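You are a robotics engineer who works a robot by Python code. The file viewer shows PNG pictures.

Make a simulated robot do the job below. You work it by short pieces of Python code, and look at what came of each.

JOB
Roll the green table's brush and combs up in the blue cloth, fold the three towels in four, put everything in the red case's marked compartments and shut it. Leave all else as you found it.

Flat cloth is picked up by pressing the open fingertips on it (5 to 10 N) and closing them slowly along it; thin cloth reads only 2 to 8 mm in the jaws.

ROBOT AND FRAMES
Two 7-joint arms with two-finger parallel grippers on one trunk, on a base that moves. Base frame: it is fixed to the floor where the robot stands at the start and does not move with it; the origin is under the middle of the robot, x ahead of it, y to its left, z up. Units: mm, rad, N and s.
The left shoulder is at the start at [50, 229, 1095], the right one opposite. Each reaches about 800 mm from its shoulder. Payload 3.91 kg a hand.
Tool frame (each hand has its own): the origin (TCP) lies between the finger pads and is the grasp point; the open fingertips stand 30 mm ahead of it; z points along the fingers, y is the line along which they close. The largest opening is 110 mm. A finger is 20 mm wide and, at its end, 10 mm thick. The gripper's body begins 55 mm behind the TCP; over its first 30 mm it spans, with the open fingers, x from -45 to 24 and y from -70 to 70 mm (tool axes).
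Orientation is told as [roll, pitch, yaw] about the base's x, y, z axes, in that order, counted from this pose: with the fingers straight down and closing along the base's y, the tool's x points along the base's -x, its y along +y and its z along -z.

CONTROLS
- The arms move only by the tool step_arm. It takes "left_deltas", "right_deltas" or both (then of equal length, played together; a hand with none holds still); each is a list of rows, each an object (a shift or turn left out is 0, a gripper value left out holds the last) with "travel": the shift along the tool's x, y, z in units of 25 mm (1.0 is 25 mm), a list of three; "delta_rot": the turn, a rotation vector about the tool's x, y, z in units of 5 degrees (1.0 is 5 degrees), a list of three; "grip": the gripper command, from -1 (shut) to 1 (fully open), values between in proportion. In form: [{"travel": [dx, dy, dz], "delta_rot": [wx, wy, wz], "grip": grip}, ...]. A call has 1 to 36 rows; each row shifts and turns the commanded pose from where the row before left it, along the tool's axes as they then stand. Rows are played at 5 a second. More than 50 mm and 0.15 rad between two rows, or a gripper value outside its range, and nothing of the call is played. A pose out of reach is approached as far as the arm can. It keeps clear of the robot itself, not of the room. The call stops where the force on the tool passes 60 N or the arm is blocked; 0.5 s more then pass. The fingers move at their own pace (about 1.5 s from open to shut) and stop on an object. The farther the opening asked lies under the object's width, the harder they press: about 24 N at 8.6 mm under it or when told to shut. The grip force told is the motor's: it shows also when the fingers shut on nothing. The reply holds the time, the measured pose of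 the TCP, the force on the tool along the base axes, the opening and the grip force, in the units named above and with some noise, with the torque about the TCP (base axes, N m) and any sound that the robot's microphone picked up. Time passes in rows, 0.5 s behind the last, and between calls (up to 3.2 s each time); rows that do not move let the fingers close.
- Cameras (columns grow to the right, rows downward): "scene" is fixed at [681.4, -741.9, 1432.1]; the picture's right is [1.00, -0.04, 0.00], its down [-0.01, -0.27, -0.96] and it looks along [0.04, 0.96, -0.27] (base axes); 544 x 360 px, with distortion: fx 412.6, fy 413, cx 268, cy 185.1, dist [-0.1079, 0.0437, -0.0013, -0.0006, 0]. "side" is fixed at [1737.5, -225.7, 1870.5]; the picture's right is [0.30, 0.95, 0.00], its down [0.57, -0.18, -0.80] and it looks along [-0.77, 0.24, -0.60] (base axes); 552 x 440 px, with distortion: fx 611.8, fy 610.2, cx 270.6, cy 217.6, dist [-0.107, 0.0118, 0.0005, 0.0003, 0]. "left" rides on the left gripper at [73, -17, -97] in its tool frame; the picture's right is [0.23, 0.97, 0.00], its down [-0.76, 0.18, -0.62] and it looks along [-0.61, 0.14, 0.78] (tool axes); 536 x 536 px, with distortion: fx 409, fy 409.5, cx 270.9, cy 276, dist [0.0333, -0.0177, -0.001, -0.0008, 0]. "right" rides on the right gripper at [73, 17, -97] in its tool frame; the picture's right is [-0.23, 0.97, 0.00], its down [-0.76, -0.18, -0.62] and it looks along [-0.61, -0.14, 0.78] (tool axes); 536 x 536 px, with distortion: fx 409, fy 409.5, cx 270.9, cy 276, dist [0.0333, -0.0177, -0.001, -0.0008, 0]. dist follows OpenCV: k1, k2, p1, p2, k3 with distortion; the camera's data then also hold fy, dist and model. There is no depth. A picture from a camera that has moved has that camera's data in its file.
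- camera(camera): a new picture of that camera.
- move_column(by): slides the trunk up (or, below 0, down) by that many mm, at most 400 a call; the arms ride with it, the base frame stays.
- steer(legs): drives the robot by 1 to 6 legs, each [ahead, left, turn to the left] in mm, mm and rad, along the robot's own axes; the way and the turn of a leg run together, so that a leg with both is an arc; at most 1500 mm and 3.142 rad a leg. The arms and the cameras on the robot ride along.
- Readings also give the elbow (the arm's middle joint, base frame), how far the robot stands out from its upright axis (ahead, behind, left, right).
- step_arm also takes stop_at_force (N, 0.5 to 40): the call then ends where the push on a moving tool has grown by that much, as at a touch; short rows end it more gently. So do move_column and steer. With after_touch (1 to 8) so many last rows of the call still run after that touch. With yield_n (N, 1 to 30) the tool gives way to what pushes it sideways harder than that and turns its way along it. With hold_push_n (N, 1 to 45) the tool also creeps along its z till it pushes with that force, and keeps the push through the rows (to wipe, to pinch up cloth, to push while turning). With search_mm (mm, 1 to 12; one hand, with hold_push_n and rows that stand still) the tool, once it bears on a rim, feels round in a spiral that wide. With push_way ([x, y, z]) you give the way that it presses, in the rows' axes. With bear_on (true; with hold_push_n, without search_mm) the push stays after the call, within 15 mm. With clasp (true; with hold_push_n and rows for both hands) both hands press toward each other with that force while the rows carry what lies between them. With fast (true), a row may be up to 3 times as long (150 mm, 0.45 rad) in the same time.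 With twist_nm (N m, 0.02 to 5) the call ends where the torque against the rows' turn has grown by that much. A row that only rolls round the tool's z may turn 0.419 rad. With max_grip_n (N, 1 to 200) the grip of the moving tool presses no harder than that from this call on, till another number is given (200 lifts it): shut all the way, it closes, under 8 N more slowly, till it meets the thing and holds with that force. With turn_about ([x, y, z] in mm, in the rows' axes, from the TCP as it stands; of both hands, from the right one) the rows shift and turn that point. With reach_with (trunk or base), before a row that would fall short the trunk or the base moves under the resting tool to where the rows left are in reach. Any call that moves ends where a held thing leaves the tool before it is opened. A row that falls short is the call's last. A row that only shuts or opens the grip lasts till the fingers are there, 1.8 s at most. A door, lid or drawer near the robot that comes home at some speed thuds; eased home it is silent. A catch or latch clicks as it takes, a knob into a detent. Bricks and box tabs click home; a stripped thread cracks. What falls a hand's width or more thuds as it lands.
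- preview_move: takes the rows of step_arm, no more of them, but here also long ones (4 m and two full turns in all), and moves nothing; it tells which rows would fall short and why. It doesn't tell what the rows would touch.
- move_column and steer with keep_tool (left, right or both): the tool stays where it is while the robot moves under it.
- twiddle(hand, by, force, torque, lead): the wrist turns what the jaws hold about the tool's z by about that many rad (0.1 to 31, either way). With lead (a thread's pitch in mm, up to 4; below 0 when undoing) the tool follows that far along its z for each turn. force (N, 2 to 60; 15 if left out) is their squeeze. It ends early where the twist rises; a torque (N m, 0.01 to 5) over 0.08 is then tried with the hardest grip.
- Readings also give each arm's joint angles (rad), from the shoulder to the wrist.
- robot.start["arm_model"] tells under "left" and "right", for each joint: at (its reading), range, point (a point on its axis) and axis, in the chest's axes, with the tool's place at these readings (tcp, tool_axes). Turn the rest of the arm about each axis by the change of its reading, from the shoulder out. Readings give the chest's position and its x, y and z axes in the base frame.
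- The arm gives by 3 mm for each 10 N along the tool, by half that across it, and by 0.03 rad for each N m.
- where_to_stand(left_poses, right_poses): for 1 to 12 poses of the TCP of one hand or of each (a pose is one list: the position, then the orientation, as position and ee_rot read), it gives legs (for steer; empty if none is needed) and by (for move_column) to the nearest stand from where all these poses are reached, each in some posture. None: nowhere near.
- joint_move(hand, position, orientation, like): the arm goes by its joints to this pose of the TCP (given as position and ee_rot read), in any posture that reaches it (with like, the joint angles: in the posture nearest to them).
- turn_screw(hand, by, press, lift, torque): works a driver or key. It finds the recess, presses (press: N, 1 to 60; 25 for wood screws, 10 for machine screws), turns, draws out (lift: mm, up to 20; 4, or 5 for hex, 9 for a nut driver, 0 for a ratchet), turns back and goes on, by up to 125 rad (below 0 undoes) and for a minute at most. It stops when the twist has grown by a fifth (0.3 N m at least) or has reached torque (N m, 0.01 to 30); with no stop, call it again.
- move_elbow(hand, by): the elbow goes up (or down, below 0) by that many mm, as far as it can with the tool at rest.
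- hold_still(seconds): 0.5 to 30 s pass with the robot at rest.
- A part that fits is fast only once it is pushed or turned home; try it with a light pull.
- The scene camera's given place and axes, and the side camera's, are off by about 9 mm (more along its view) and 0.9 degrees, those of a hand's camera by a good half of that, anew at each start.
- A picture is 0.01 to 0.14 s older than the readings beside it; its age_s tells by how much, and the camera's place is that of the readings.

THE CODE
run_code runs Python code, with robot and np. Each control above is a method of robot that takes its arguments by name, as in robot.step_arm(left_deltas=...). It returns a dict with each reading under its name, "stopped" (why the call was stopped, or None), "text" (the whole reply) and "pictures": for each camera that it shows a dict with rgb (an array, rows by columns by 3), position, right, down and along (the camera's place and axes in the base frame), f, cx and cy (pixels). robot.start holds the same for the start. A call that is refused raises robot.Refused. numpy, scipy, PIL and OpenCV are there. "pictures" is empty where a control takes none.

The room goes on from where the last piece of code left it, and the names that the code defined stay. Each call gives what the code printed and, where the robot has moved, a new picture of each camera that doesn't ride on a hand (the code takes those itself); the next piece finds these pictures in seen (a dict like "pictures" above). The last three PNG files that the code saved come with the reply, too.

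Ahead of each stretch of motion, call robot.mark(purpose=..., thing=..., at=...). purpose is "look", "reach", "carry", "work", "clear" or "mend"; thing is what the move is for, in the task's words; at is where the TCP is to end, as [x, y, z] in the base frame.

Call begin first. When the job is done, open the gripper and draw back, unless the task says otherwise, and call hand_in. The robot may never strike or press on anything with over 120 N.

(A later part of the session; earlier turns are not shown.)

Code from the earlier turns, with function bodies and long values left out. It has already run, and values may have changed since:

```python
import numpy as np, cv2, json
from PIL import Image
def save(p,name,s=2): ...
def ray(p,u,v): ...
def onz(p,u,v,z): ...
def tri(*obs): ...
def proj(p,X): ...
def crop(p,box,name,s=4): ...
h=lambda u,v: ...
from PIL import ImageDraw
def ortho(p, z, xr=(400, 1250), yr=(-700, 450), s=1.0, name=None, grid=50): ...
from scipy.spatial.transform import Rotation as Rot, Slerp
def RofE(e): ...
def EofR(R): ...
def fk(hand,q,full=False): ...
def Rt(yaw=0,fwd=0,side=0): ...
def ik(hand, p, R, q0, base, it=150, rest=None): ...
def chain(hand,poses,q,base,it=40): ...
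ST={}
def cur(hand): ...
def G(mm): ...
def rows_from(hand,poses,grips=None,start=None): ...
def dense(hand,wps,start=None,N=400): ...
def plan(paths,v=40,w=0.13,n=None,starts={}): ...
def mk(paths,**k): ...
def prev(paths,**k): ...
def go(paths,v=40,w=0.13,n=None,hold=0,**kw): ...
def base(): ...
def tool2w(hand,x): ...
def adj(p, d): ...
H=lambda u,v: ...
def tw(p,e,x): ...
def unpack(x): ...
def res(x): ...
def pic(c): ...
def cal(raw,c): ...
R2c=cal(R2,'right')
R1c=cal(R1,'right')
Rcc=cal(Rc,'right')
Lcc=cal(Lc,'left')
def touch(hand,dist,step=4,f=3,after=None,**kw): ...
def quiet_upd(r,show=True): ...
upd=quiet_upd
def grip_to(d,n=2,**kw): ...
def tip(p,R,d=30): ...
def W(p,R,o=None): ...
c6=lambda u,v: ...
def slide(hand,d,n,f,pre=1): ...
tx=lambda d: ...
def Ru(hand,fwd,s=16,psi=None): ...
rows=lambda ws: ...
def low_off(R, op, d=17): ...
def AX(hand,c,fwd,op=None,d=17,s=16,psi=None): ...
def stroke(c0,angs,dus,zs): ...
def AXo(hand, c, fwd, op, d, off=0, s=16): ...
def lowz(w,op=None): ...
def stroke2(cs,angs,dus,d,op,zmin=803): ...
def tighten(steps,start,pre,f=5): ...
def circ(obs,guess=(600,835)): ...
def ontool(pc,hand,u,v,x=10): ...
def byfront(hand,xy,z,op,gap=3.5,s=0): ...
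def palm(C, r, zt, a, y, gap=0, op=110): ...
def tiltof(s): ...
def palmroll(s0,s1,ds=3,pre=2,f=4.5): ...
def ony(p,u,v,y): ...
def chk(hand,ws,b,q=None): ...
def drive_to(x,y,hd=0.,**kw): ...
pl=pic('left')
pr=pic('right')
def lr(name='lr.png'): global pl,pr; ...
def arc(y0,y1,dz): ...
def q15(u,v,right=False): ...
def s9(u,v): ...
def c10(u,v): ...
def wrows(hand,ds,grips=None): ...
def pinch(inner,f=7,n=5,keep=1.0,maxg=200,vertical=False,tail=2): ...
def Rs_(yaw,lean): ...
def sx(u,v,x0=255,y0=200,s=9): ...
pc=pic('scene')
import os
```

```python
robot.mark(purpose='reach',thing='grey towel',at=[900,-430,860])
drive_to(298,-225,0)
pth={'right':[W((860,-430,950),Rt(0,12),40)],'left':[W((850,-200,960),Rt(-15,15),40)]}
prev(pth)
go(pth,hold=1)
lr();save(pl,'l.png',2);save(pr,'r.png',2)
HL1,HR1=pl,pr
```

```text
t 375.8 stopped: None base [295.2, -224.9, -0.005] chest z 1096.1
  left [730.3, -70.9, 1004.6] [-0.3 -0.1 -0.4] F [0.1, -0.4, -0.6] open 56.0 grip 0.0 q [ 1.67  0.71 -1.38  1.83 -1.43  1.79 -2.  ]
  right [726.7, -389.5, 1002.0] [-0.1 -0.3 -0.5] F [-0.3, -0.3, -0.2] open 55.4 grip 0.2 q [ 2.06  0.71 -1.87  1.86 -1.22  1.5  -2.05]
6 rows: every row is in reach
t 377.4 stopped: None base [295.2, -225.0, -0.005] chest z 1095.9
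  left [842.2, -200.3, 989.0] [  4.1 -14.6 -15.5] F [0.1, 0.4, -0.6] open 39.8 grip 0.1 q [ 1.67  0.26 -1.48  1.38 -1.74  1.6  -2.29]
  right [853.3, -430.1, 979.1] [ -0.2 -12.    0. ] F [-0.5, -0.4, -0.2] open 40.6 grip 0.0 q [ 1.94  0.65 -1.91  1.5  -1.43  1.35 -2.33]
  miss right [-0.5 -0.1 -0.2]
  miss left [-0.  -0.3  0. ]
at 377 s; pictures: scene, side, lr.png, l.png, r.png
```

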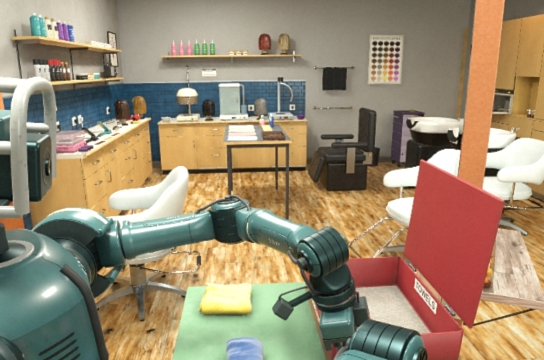

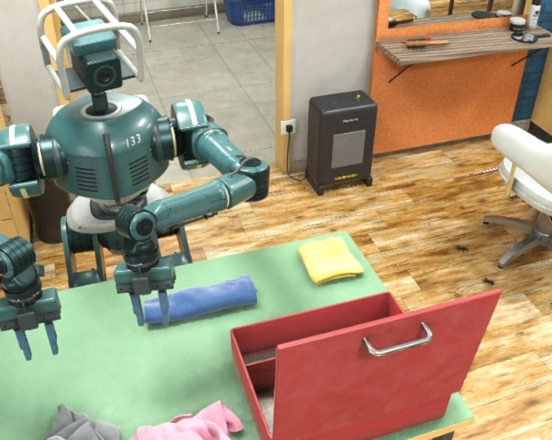

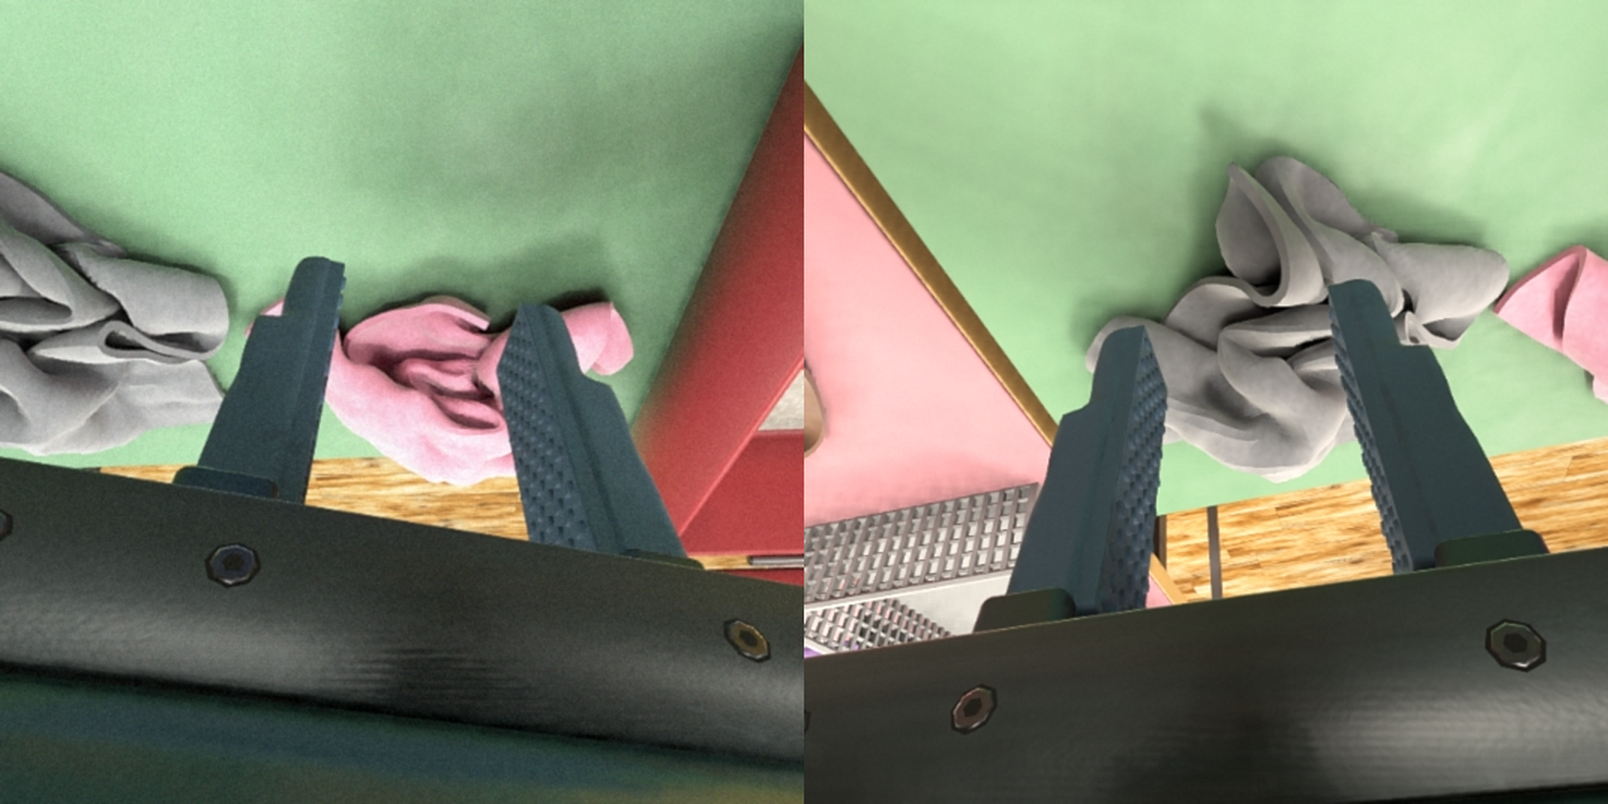

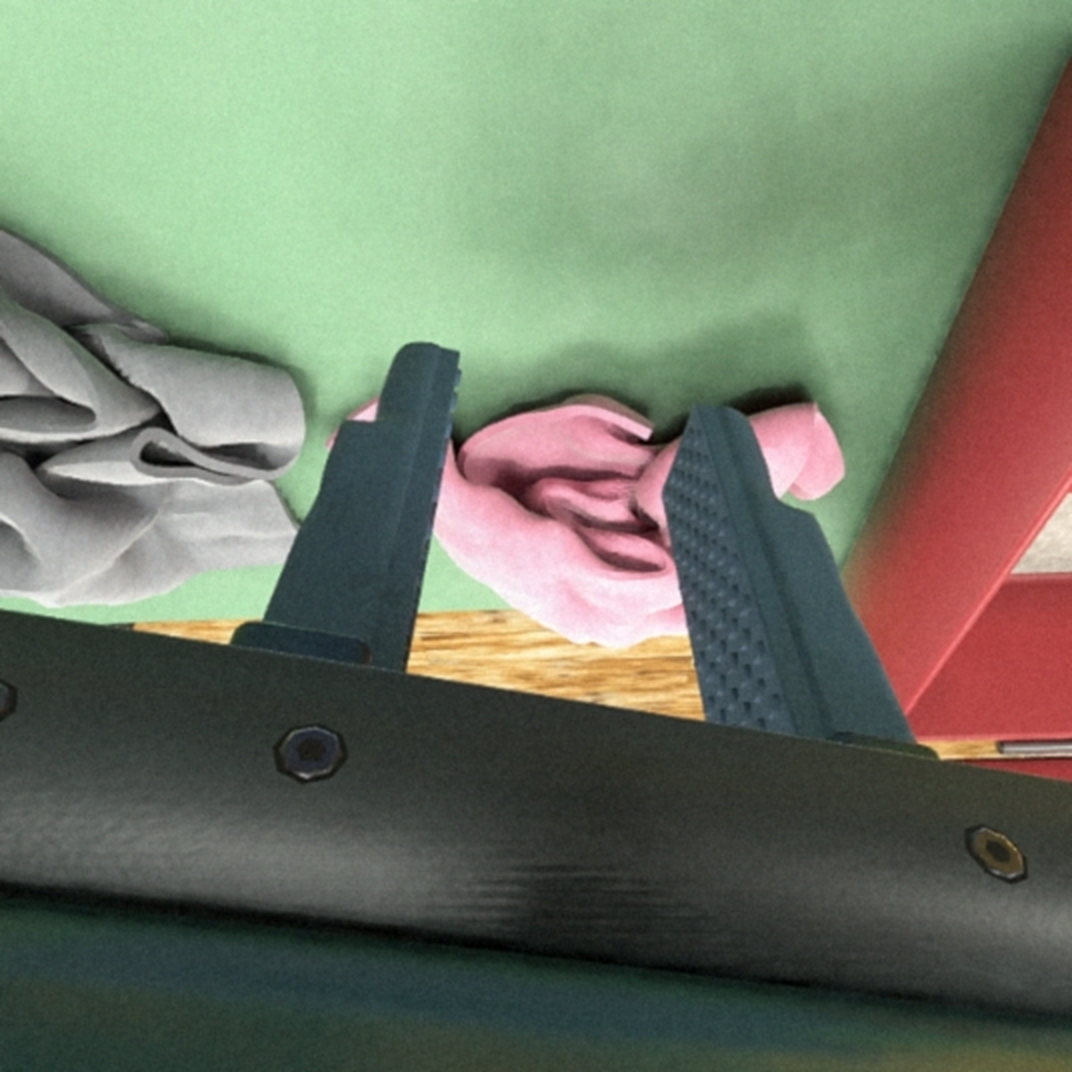

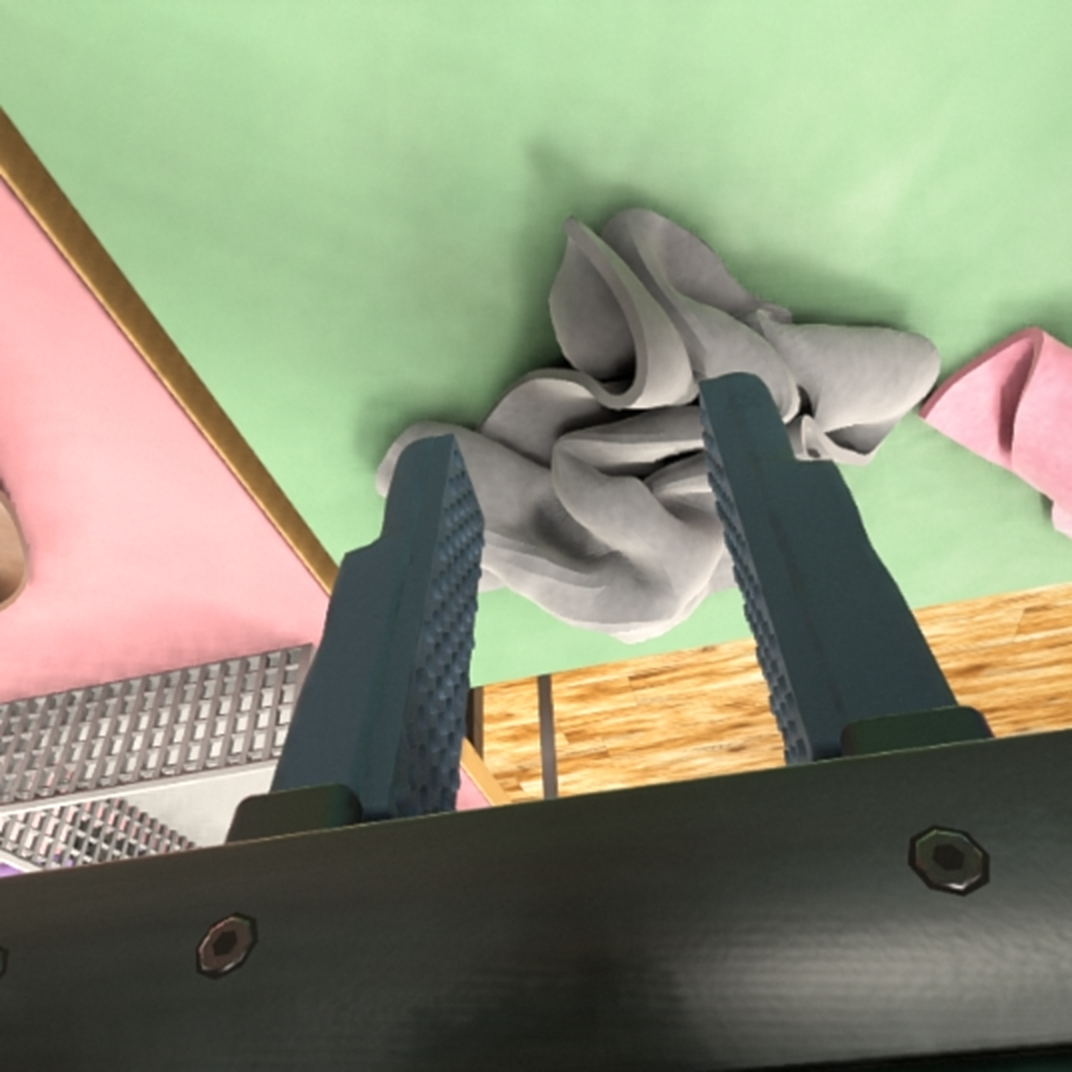

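```python
ps=pic('side')
crop(pr,(230,80,480,270),'a.png',5);crop(ps,(20,380,260,440),'s.png',6);crop(R1c,(140,215,300,350),'b.png',7)
```

```text
at 377 s; pictures: a.png, s.png, b.png
```

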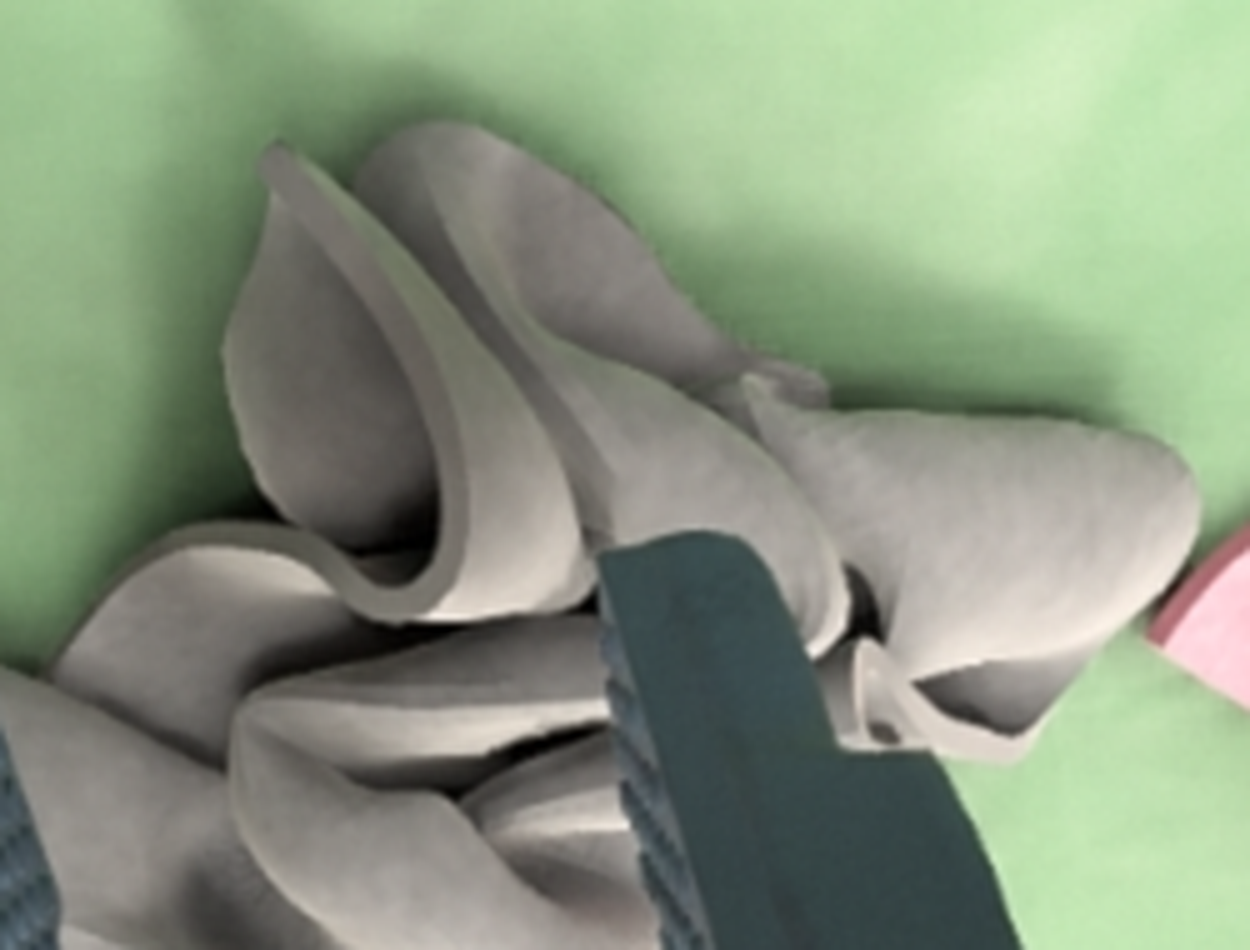

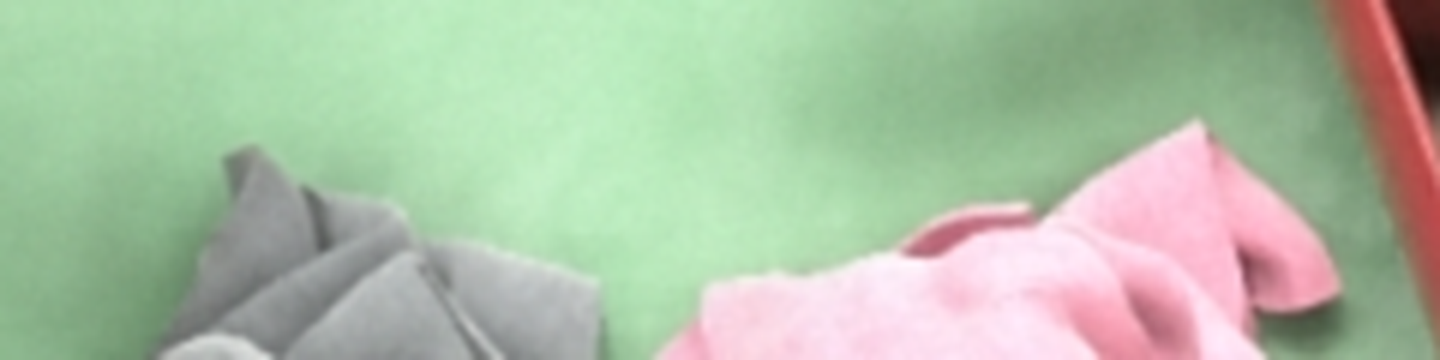

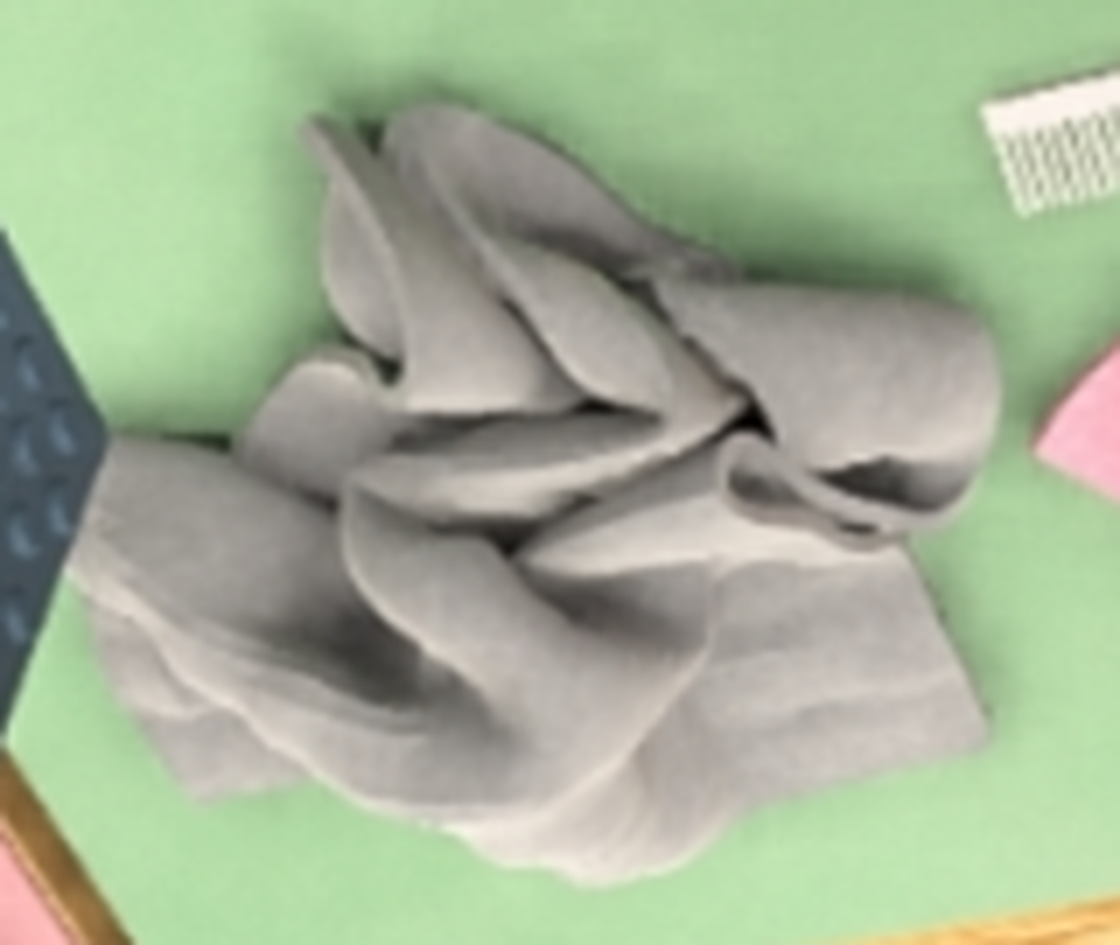

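```python
def cp(p,x0,y0,s): return lambda u,v:(p,x0+(u+.5)/s-.5,y0+(v+.5)/s-.5)
A=cp(pr,230,80,5);B=cp(R1c,140,215,7);Sd=cp(ps,20,380,6)
print('corner',tri(A(272,148),B(312,122),Sd(226,157)))
print('corner',tri(A(272,148),Sd(226,157)))
print('corner',tri(A(272,148),Sd(255,146)))
print('crest',tri(A(400,605),B(395,400)))
def curve3(obsA,ptsA,obsB,ptsB):
    """match points of a curve in view A with a polyline in view B along epipolar planes"""
    from scipy.interpolate import interp1d
    pb=np.array(ptsB,float);t=np.linspace(0,len(pb)-1,300);db=interp1d(np.arange(len(pb)),pb,axis=0)(t)
    for a in ptsA:
        res=[tri(obsA(*a),obsB(*b)) for b in db];k=int(np.argmin([r[1][0] for r in res]));print(a,db[k].round(),res[k])
print('top edge');curve3(A,[(330,215),(395,300),(440,400),(455,500),(430,590)],Sd,[(226,157),(235,195),(200,265),(160,345),(150,360)])
print('low edge',onz(*A(228,345),803).round(),onz(*B(322,240),803).round(),onz(*A(260,490),803).round(),onz(*B(345,330),803).round())
print('fold tip',onz(*A(440,125),815).round(),onz(*B(430,105),815).round(),onz(*Sd(305,188),815).round())
```

```text
corner (array([ 888.4, -430.4,  817.7]), [0.4, 0.8, 1.2])
corner (array([ 888.2, -430.8,  817.9]), [0.8, 0.8])
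corner (array([ 887. , -425.8,  818.7]), [4.3, 4.3])
crest (array([ 936. , -425.2,  848.3]), [0.2, 0.2])
top edge
(330, 215) [231. 179.] (array([ 898.4, -427.4,  818.6]), [2.6, 2.6])
(395, 300) [226. 157.] (array([ 901.8, -423.5,  835.1]), [4.7, 4.7])
(440, 400) [226. 157.] (array([ 909.9, -421. ,  845.2]), [5.3, 5.3])
(455, 500) [235. 193.] (array([ 925.1, -420. ,  844.5]), [4.1, 4.1])
(430, 590) [232. 182.] (array([ 929. , -421.9,  854.9]), [0.9, 0.9])
low edge [ 922. -442.  803.] [ 924. -444.  803.] [ 947. -443.  803.] [ 948. -448.  803.]
fold tip [ 892. -410.  815.] [ 892. -407.  815.] [ 907. -406.  815.]
at 377 s; pictures: none, as the robot has not moved
```

```python
def Rz_(a): return Rot.from_euler('z',a,degrees=True).as_matrix()
def Raz(az,tilt,yaw): return Rz_(az)@Rt(yaw,tilt)
Rg=Raz(10,58,180)
tg=np.array([910,-427,819.]);zg=Rg[:,2]
pth={'right':[W((855,-440,935),Raz(3,22,-60),30),W((850,-442,905),Raz(7,42,-125),20),W(tg-zg*48,Rg,17)],
     'left':[W((820,-170,970),Rt(-5,12),40),W((780,-140,980),Rt(10,10),40),W((740,-120,990),Rt(25,8),40)]}
prev(pth,w=0.145)
```

```text
23 rows: every row is in reach
at 377 s; pictures: scene, side
```

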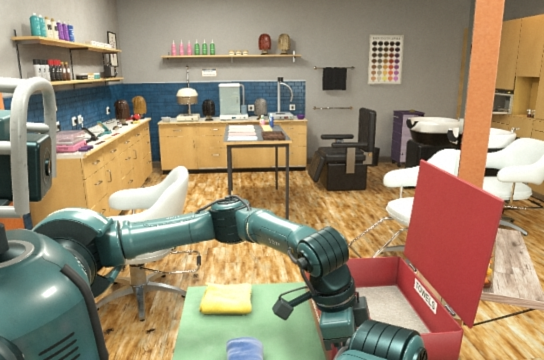

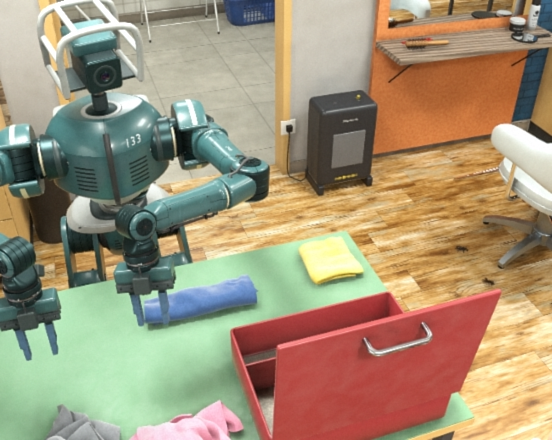

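```python
del pth['left']
go(pth,w=0.145,hold=1)
pr=pic('right');save(pr,'r.png',2);ps=pic('side');crop(ps,(0,330,160,440),'s.png',7)
```

```text
t 382.6 stopped: None base [295.2, -225.1, -0.005] chest z 1094.9
  left [842.1, -199.8, 988.9] [  4.1 -14.6 -15.5] F [0.0, 0.3, -0.7] open 39.8 grip 0.0 q [ 1.68  0.26 -1.47  1.38 -1.74  1.6  -2.29]
  right [844.4, -438.2, 860.3] [  -0.1   58.1 -170.2] F [0.2, -0.4, -0.3] open 17.4 grip 0.0 q [ 0.88  0.96 -1.19  1.99 -2.86  0.91  1.12]
  miss right [-0.5  0.3 -0. ]
at 383 s; pictures: scene, side, r.png, s.png
```

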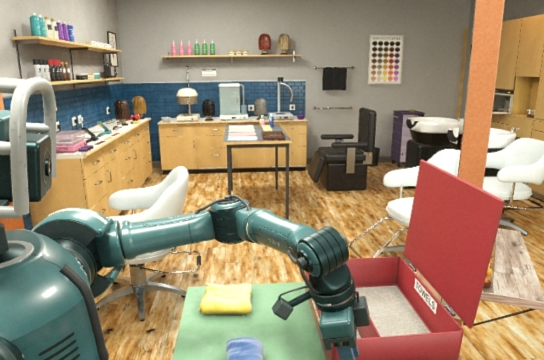

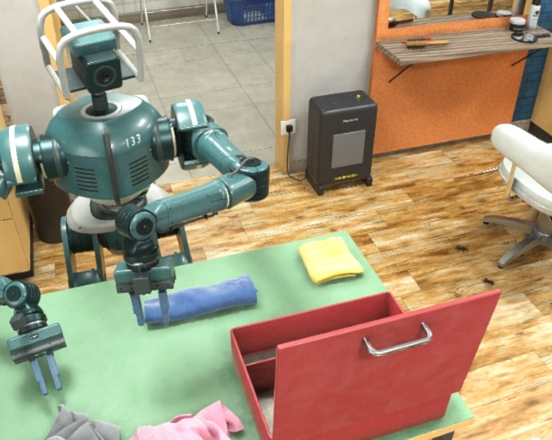

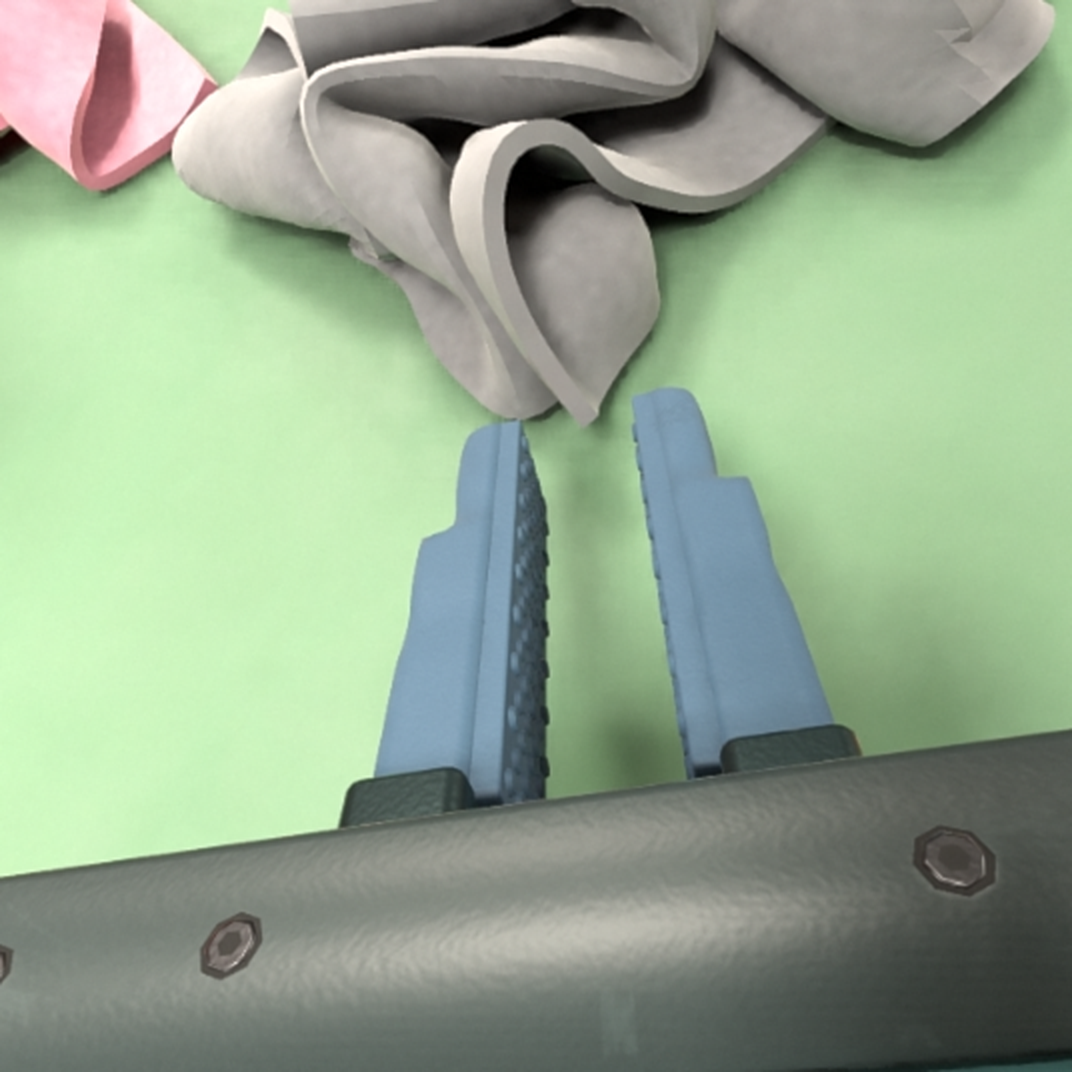

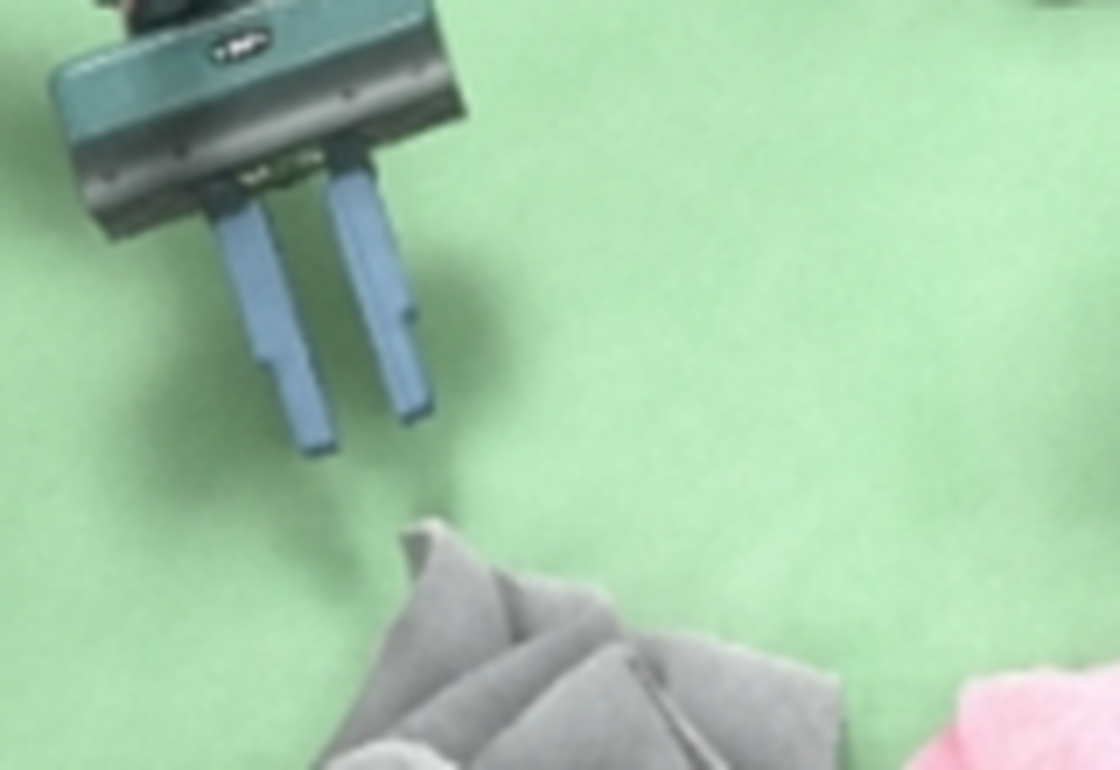

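```python
HR2=pr
C2=cp(pr,0,0,2)
print('corner',tri(A(272,148),C2(590,420)))
print('top edge');curve3(A,[(330,215),(395,300),(440,400),(455,500),(430,590)],C2,[(590,420),(545,365),(510,305),(493,240),(495,180),(520,135),(560,130)])
print('low edge');curve3(A,[(255,260),(228,345),(240,440)],C2,[(597,415),(622,365),(658,315),(655,255),(635,205)])
print('neighbour ridge');curve3(A,[(430,180),(480,265),(540,340)],C2,[(500,405),(495,355),(470,300),(430,270),(370,230)])
def overlay(p,tp,R,op,name,s=2,box=None):
    im=Image.fromarray(p['rgb']);x0=y0=0
    if box: im=im.crop(box);x0,y0=box[:2]
    im=im.resize((im.width*s,im.height*s),Image.LANCZOS);d=ImageDraw.Draw(im)
    for sg,col in((1,'red'),(-1,'blue')):
        P8=np.array([np.array(tp)+R@np.array([x,sg*(op/2+y),z]) for x in(-10,10) for y in(0,10) for z in(0,-28)])
        uv=(proj(p,P8)-[x0,y0]+.5)*s
        for i in range(8):
            for j in range(i):
                if bin(i^j).count('1')==1: d.line([tuple(uv[i]),tuple(uv[j])],fill=col,width=1)
    im.save(name)
overlay(pr,(908,-428,818),Rg,14,'a.png',5,(180,40,400,260))
```

```text
corner (array([ 887.7, -429.9,  819.9]), [0.6, 0.6])
top edge
(330, 215) [561. 385.] (array([ 893.6, -424.6,  826.1]), [0.0, 0.0])
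(395, 300) [525. 330.] (array([ 900.2, -418.9,  836.3]), [0.0, 0.0])
(440, 400) [500. 265.] (array([ 908.3, -415.7,  845.9]), [0.1, 0.1])
(455, 500) [494. 197.] (array([ 917.3, -416.1,  853.4]), [0.0, 0.0])
(430, 590) [519. 137.] (array([ 927.3, -420.9,  856.6]), [0.0, 0.0])
low edge
(255, 260) [621. 367.] (array([ 904.5, -435.4,  813.6]), [0.0, 0.0])
(228, 345) [653. 321.] (array([ 919.3, -442. ,  807.8]), [0.0, 0.0])
(240, 440) [655. 263.] (array([ 929.2, -442.9,  815.5]), [0.0, 0.0])
neighbour ridge
(430, 180) [499. 394.] (array([ 890.5, -412.4,  829.1]), [0.0, 0.0])
(480, 265) [490. 343.] (array([ 906.5, -407.8,  823.2]), [0.0, 0.0])
(540, 340) [465. 296.] (array([ 918.1, -401.7,  824.5]), [0.0, 0.0])
at 383 s; pictures: a.png
```

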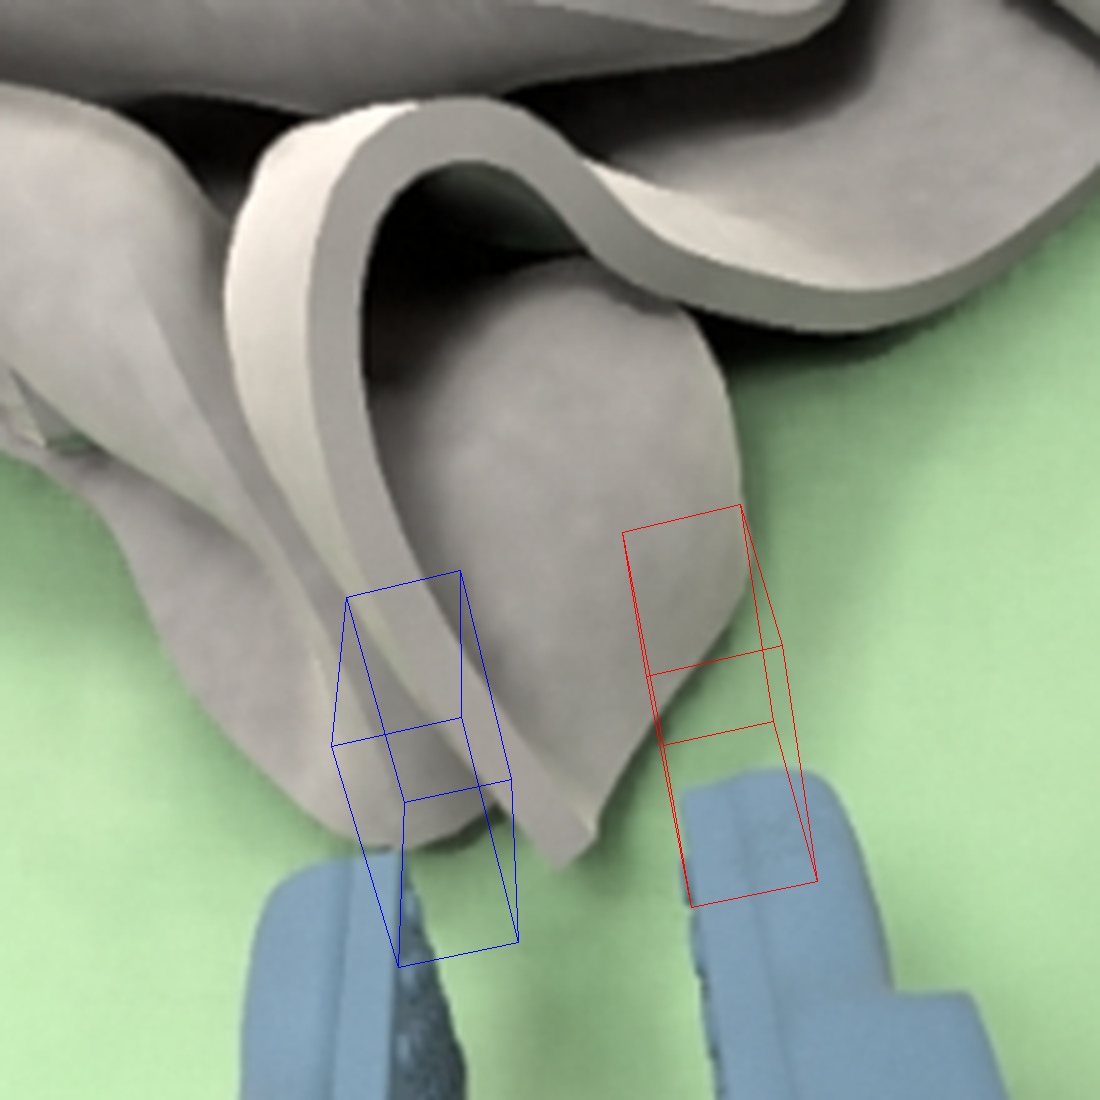

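```python
Rg=Raz(18,58,180)
pth={'right':[W((886,-433.5,833),Raz(14,58,180),18),W((908,-424,821),Rg,20)]}
prev(pth,v=15)
go(pth,v=15,hold=1)
pr=pic('right');crop(pr,(130,60,430,330),'a.png',4)
```

```text
5 rows: every row is in reach
t 384.1 stopped: None base [295.2, -225.0, -0.005] chest z 1095.0
  left [842.1, -200.1, 989.1] [  4.1 -14.7 -15.5] F [0.1, 0.3, -0.7] open 39.8 grip 0.0 q [ 1.68  0.26 -1.47  1.38 -1.74  1.6  -2.29]
  right [883.8, -431.9, 837.7] [  -0.4   57.9 -162.4] F [-0.1, -0.7, -0.4] open 20.4 grip 0.1 q [ 0.93  0.9  -1.24  1.78 -2.73  0.66  0.92]
  miss right [-0.  -0.   0.8]
at 384 s; pictures: scene, side, a.png
```

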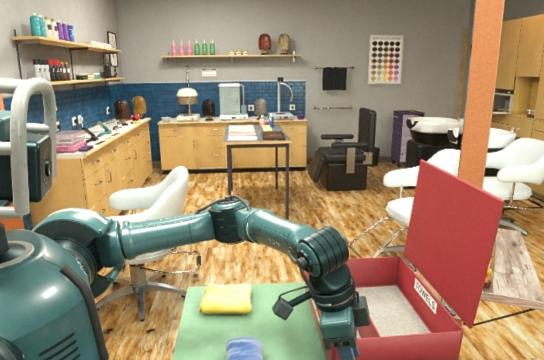

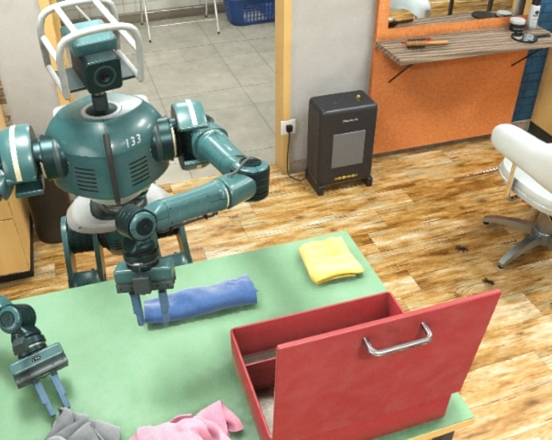

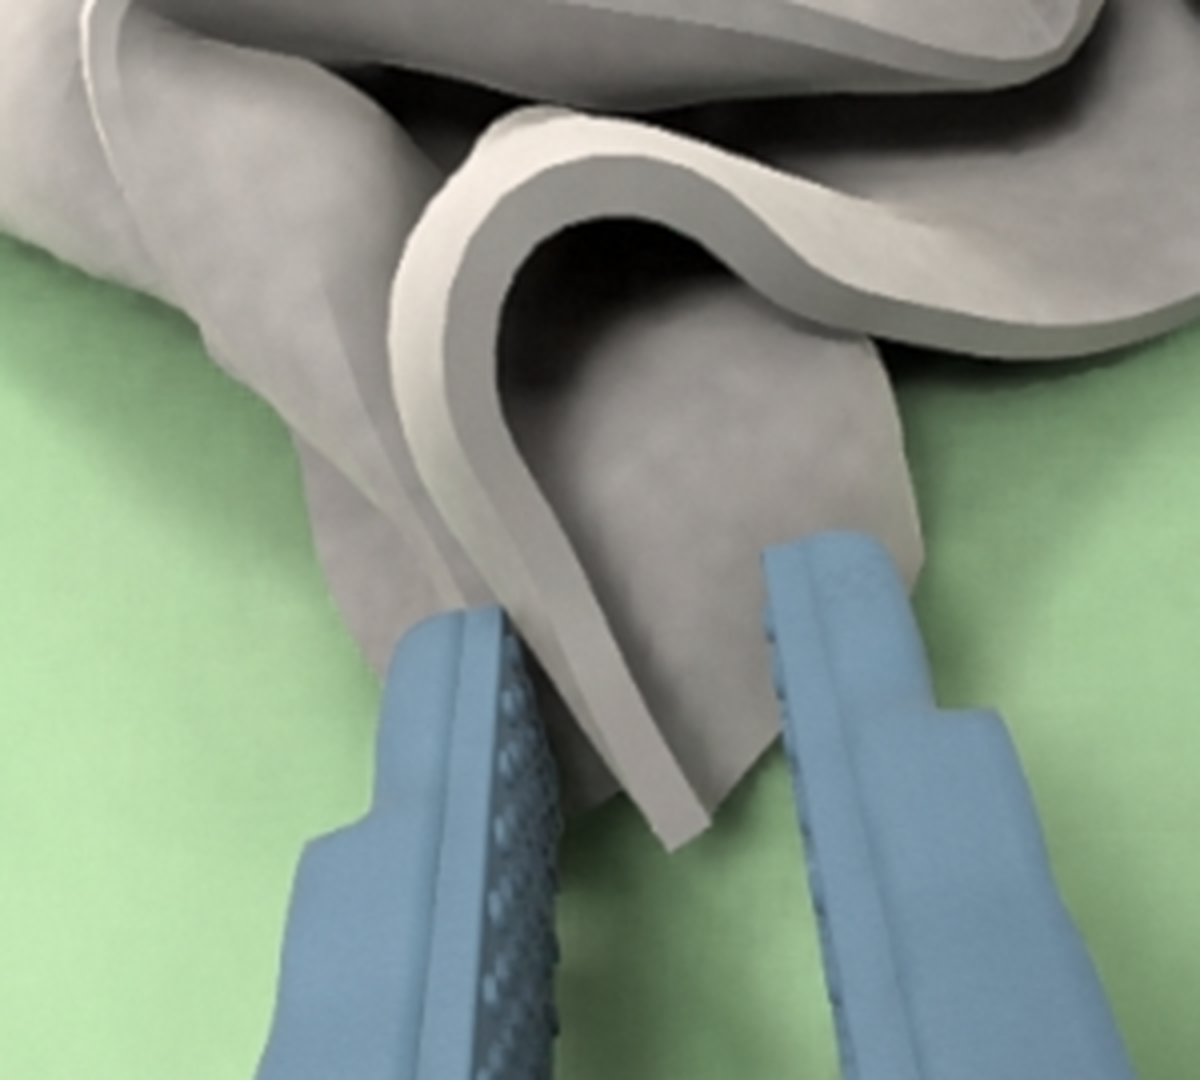

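```python
r=upd(robot.step_arm(right_deltas=[{'travel':[0,0,0.12],'grip':G(12)},{'grip':-1},{}]))
pr=pic('right');crop(pr,(130,60,430,330),'a.png',4)
pth={'right':[W((895,-424,880),Raz(14,45,180)),W((850,-422,1000),Raz(25,25,-165)),W((780,-420,1120),Ru('right',18,-5)@Rot.from_euler('z',25,degrees=True).as_matrix()),W((740,-420,1205),Ru('right',20,-12))],
     'left':[W((820,-190,965),Raz(0,12,5),40),W((790,-170,965),Rt(45,5,-25),40),W((750,-165,955),Rt(80,0,-55),40),W((730,-165,950),Ru('left',0,80),40)]}
for w in pth['right']: print(np.degrees(EofR(w[1])).round())
prev(pth)
```

```text
t 384.9 stopped: None base [295.2, -225.0, -0.005] chest z 1095.0
  left [842.1, -200.0, 989.1] [  4.1 -14.6 -15.5] F [0.2, 0.2, -0.7] open 39.8 grip 0.1 q [ 1.68  0.26 -1.47  1.38 -1.74  1.6  -2.29]
  right [885.9, -431.1, 835.6] [  -0.4   57.9 -162.4] F [-0.1, -0.6, -0.3] open 2.8 grip 23.6 q [ 0.93  0.89 -1.24  1.76 -2.73  0.66  0.92]
  extra {'left_mean force': [0.11, 0.28, -0.67], 'right_mean force': [-0.13, -0.65, -0.4]}
[   0.   45. -166.]
[   7.   24. -139.]
[  18.    3. -115.]
[ 20. -11. -94.]
21 rows: every row is in reach
at 385 s; pictures: scene, side, a.png
```

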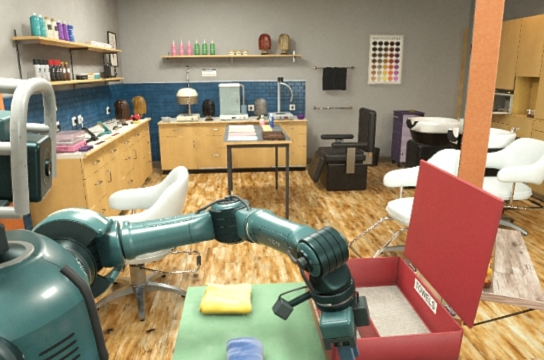

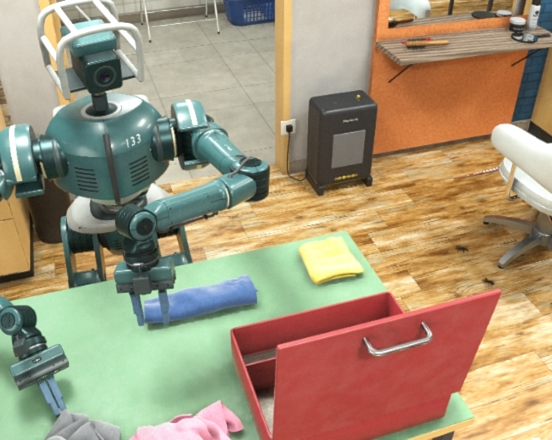

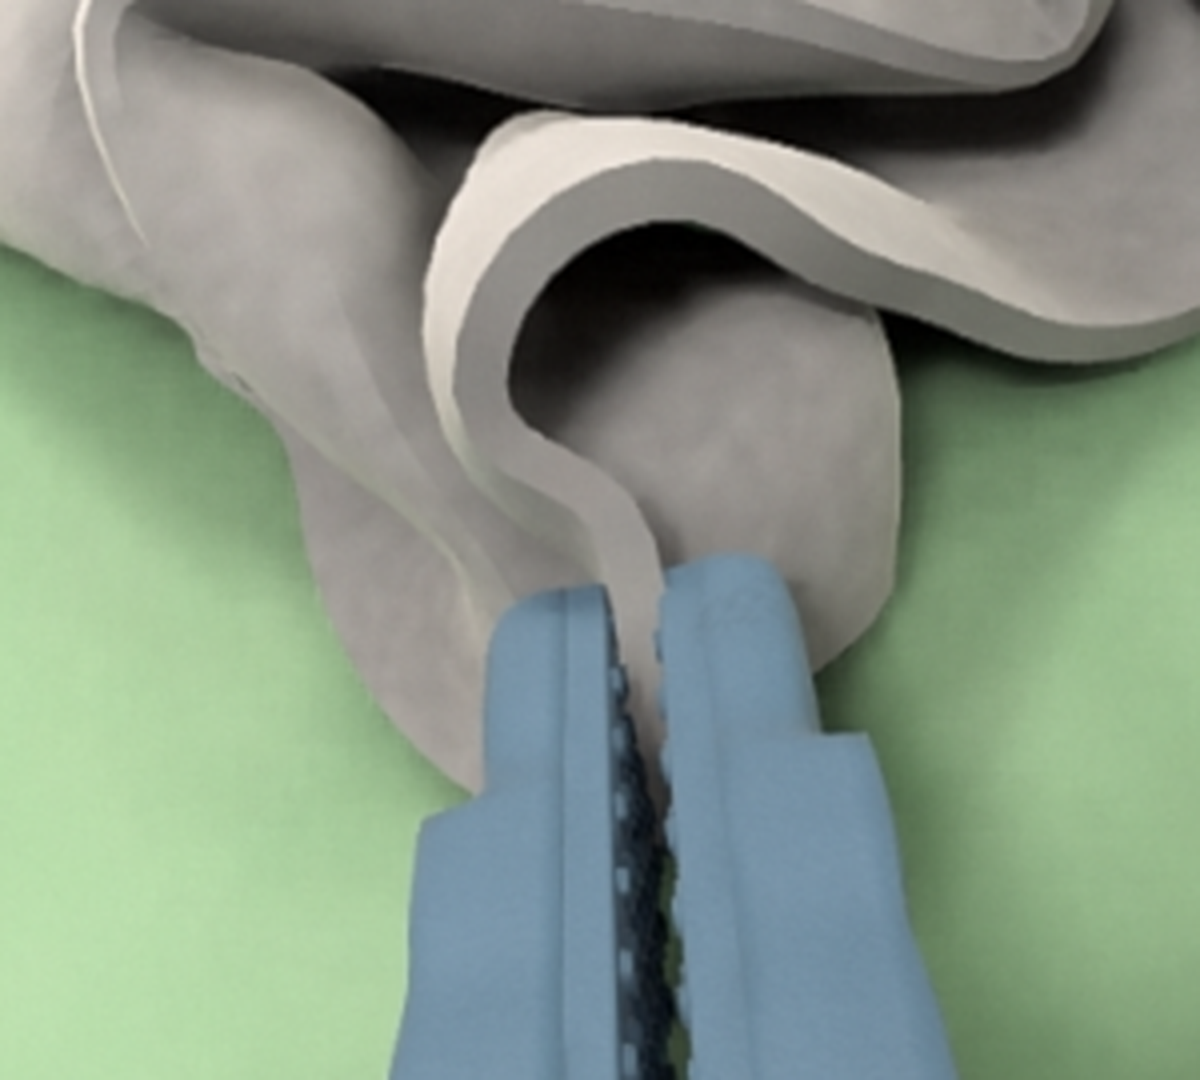

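```python
robot.mark(purpose='work',thing='grey towel, lift it to hang open',at=[730,-414,1233])
go(pth,hold=3)
def allpics(tag=''):
    global pl,pr,ps,pc
    lr();ps=pic('side');pc=pic('scene')
    Image.fromarray(np.vstack([np.pad(pc['rgb'],((0,0),(0,8),(0,0))),ps['rgb']])).resize((1104,1600),Image.LANCZOS).save('fx.png')
allpics()
```

```text
t 389.8 stopped: None base [295.2, -225.0, -0.005] chest z 1096.1
  left [730.3, -135.4, 955.7] [ 1.4 79.9 91.3] F [2.2, -1.6, -3.0] open 39.8 grip 0.1 q [ 0.77  0.91 -0.87  1.83 -0.77  0.9  -1.26]
  right [729.5, -414.1, 1232.2] [ 20.5 -11.6 -94.2] F [0.1, -0.3, -0.5] open 2.8 grip 23.8 q [ 2.39  0.6  -1.64  1.6  -1.29  1.94 -0.58]
  extra {'left_mean force': [2.27, -1.57, -2.93], 'right_mean force': [0.01, -0.43, -0.41]}
  miss right [-0.5 -0.3 -0.4]
  miss left [0.3 0.1 0.5]
at 392 s; pictures: scene, side, lr.png, fx.png
```

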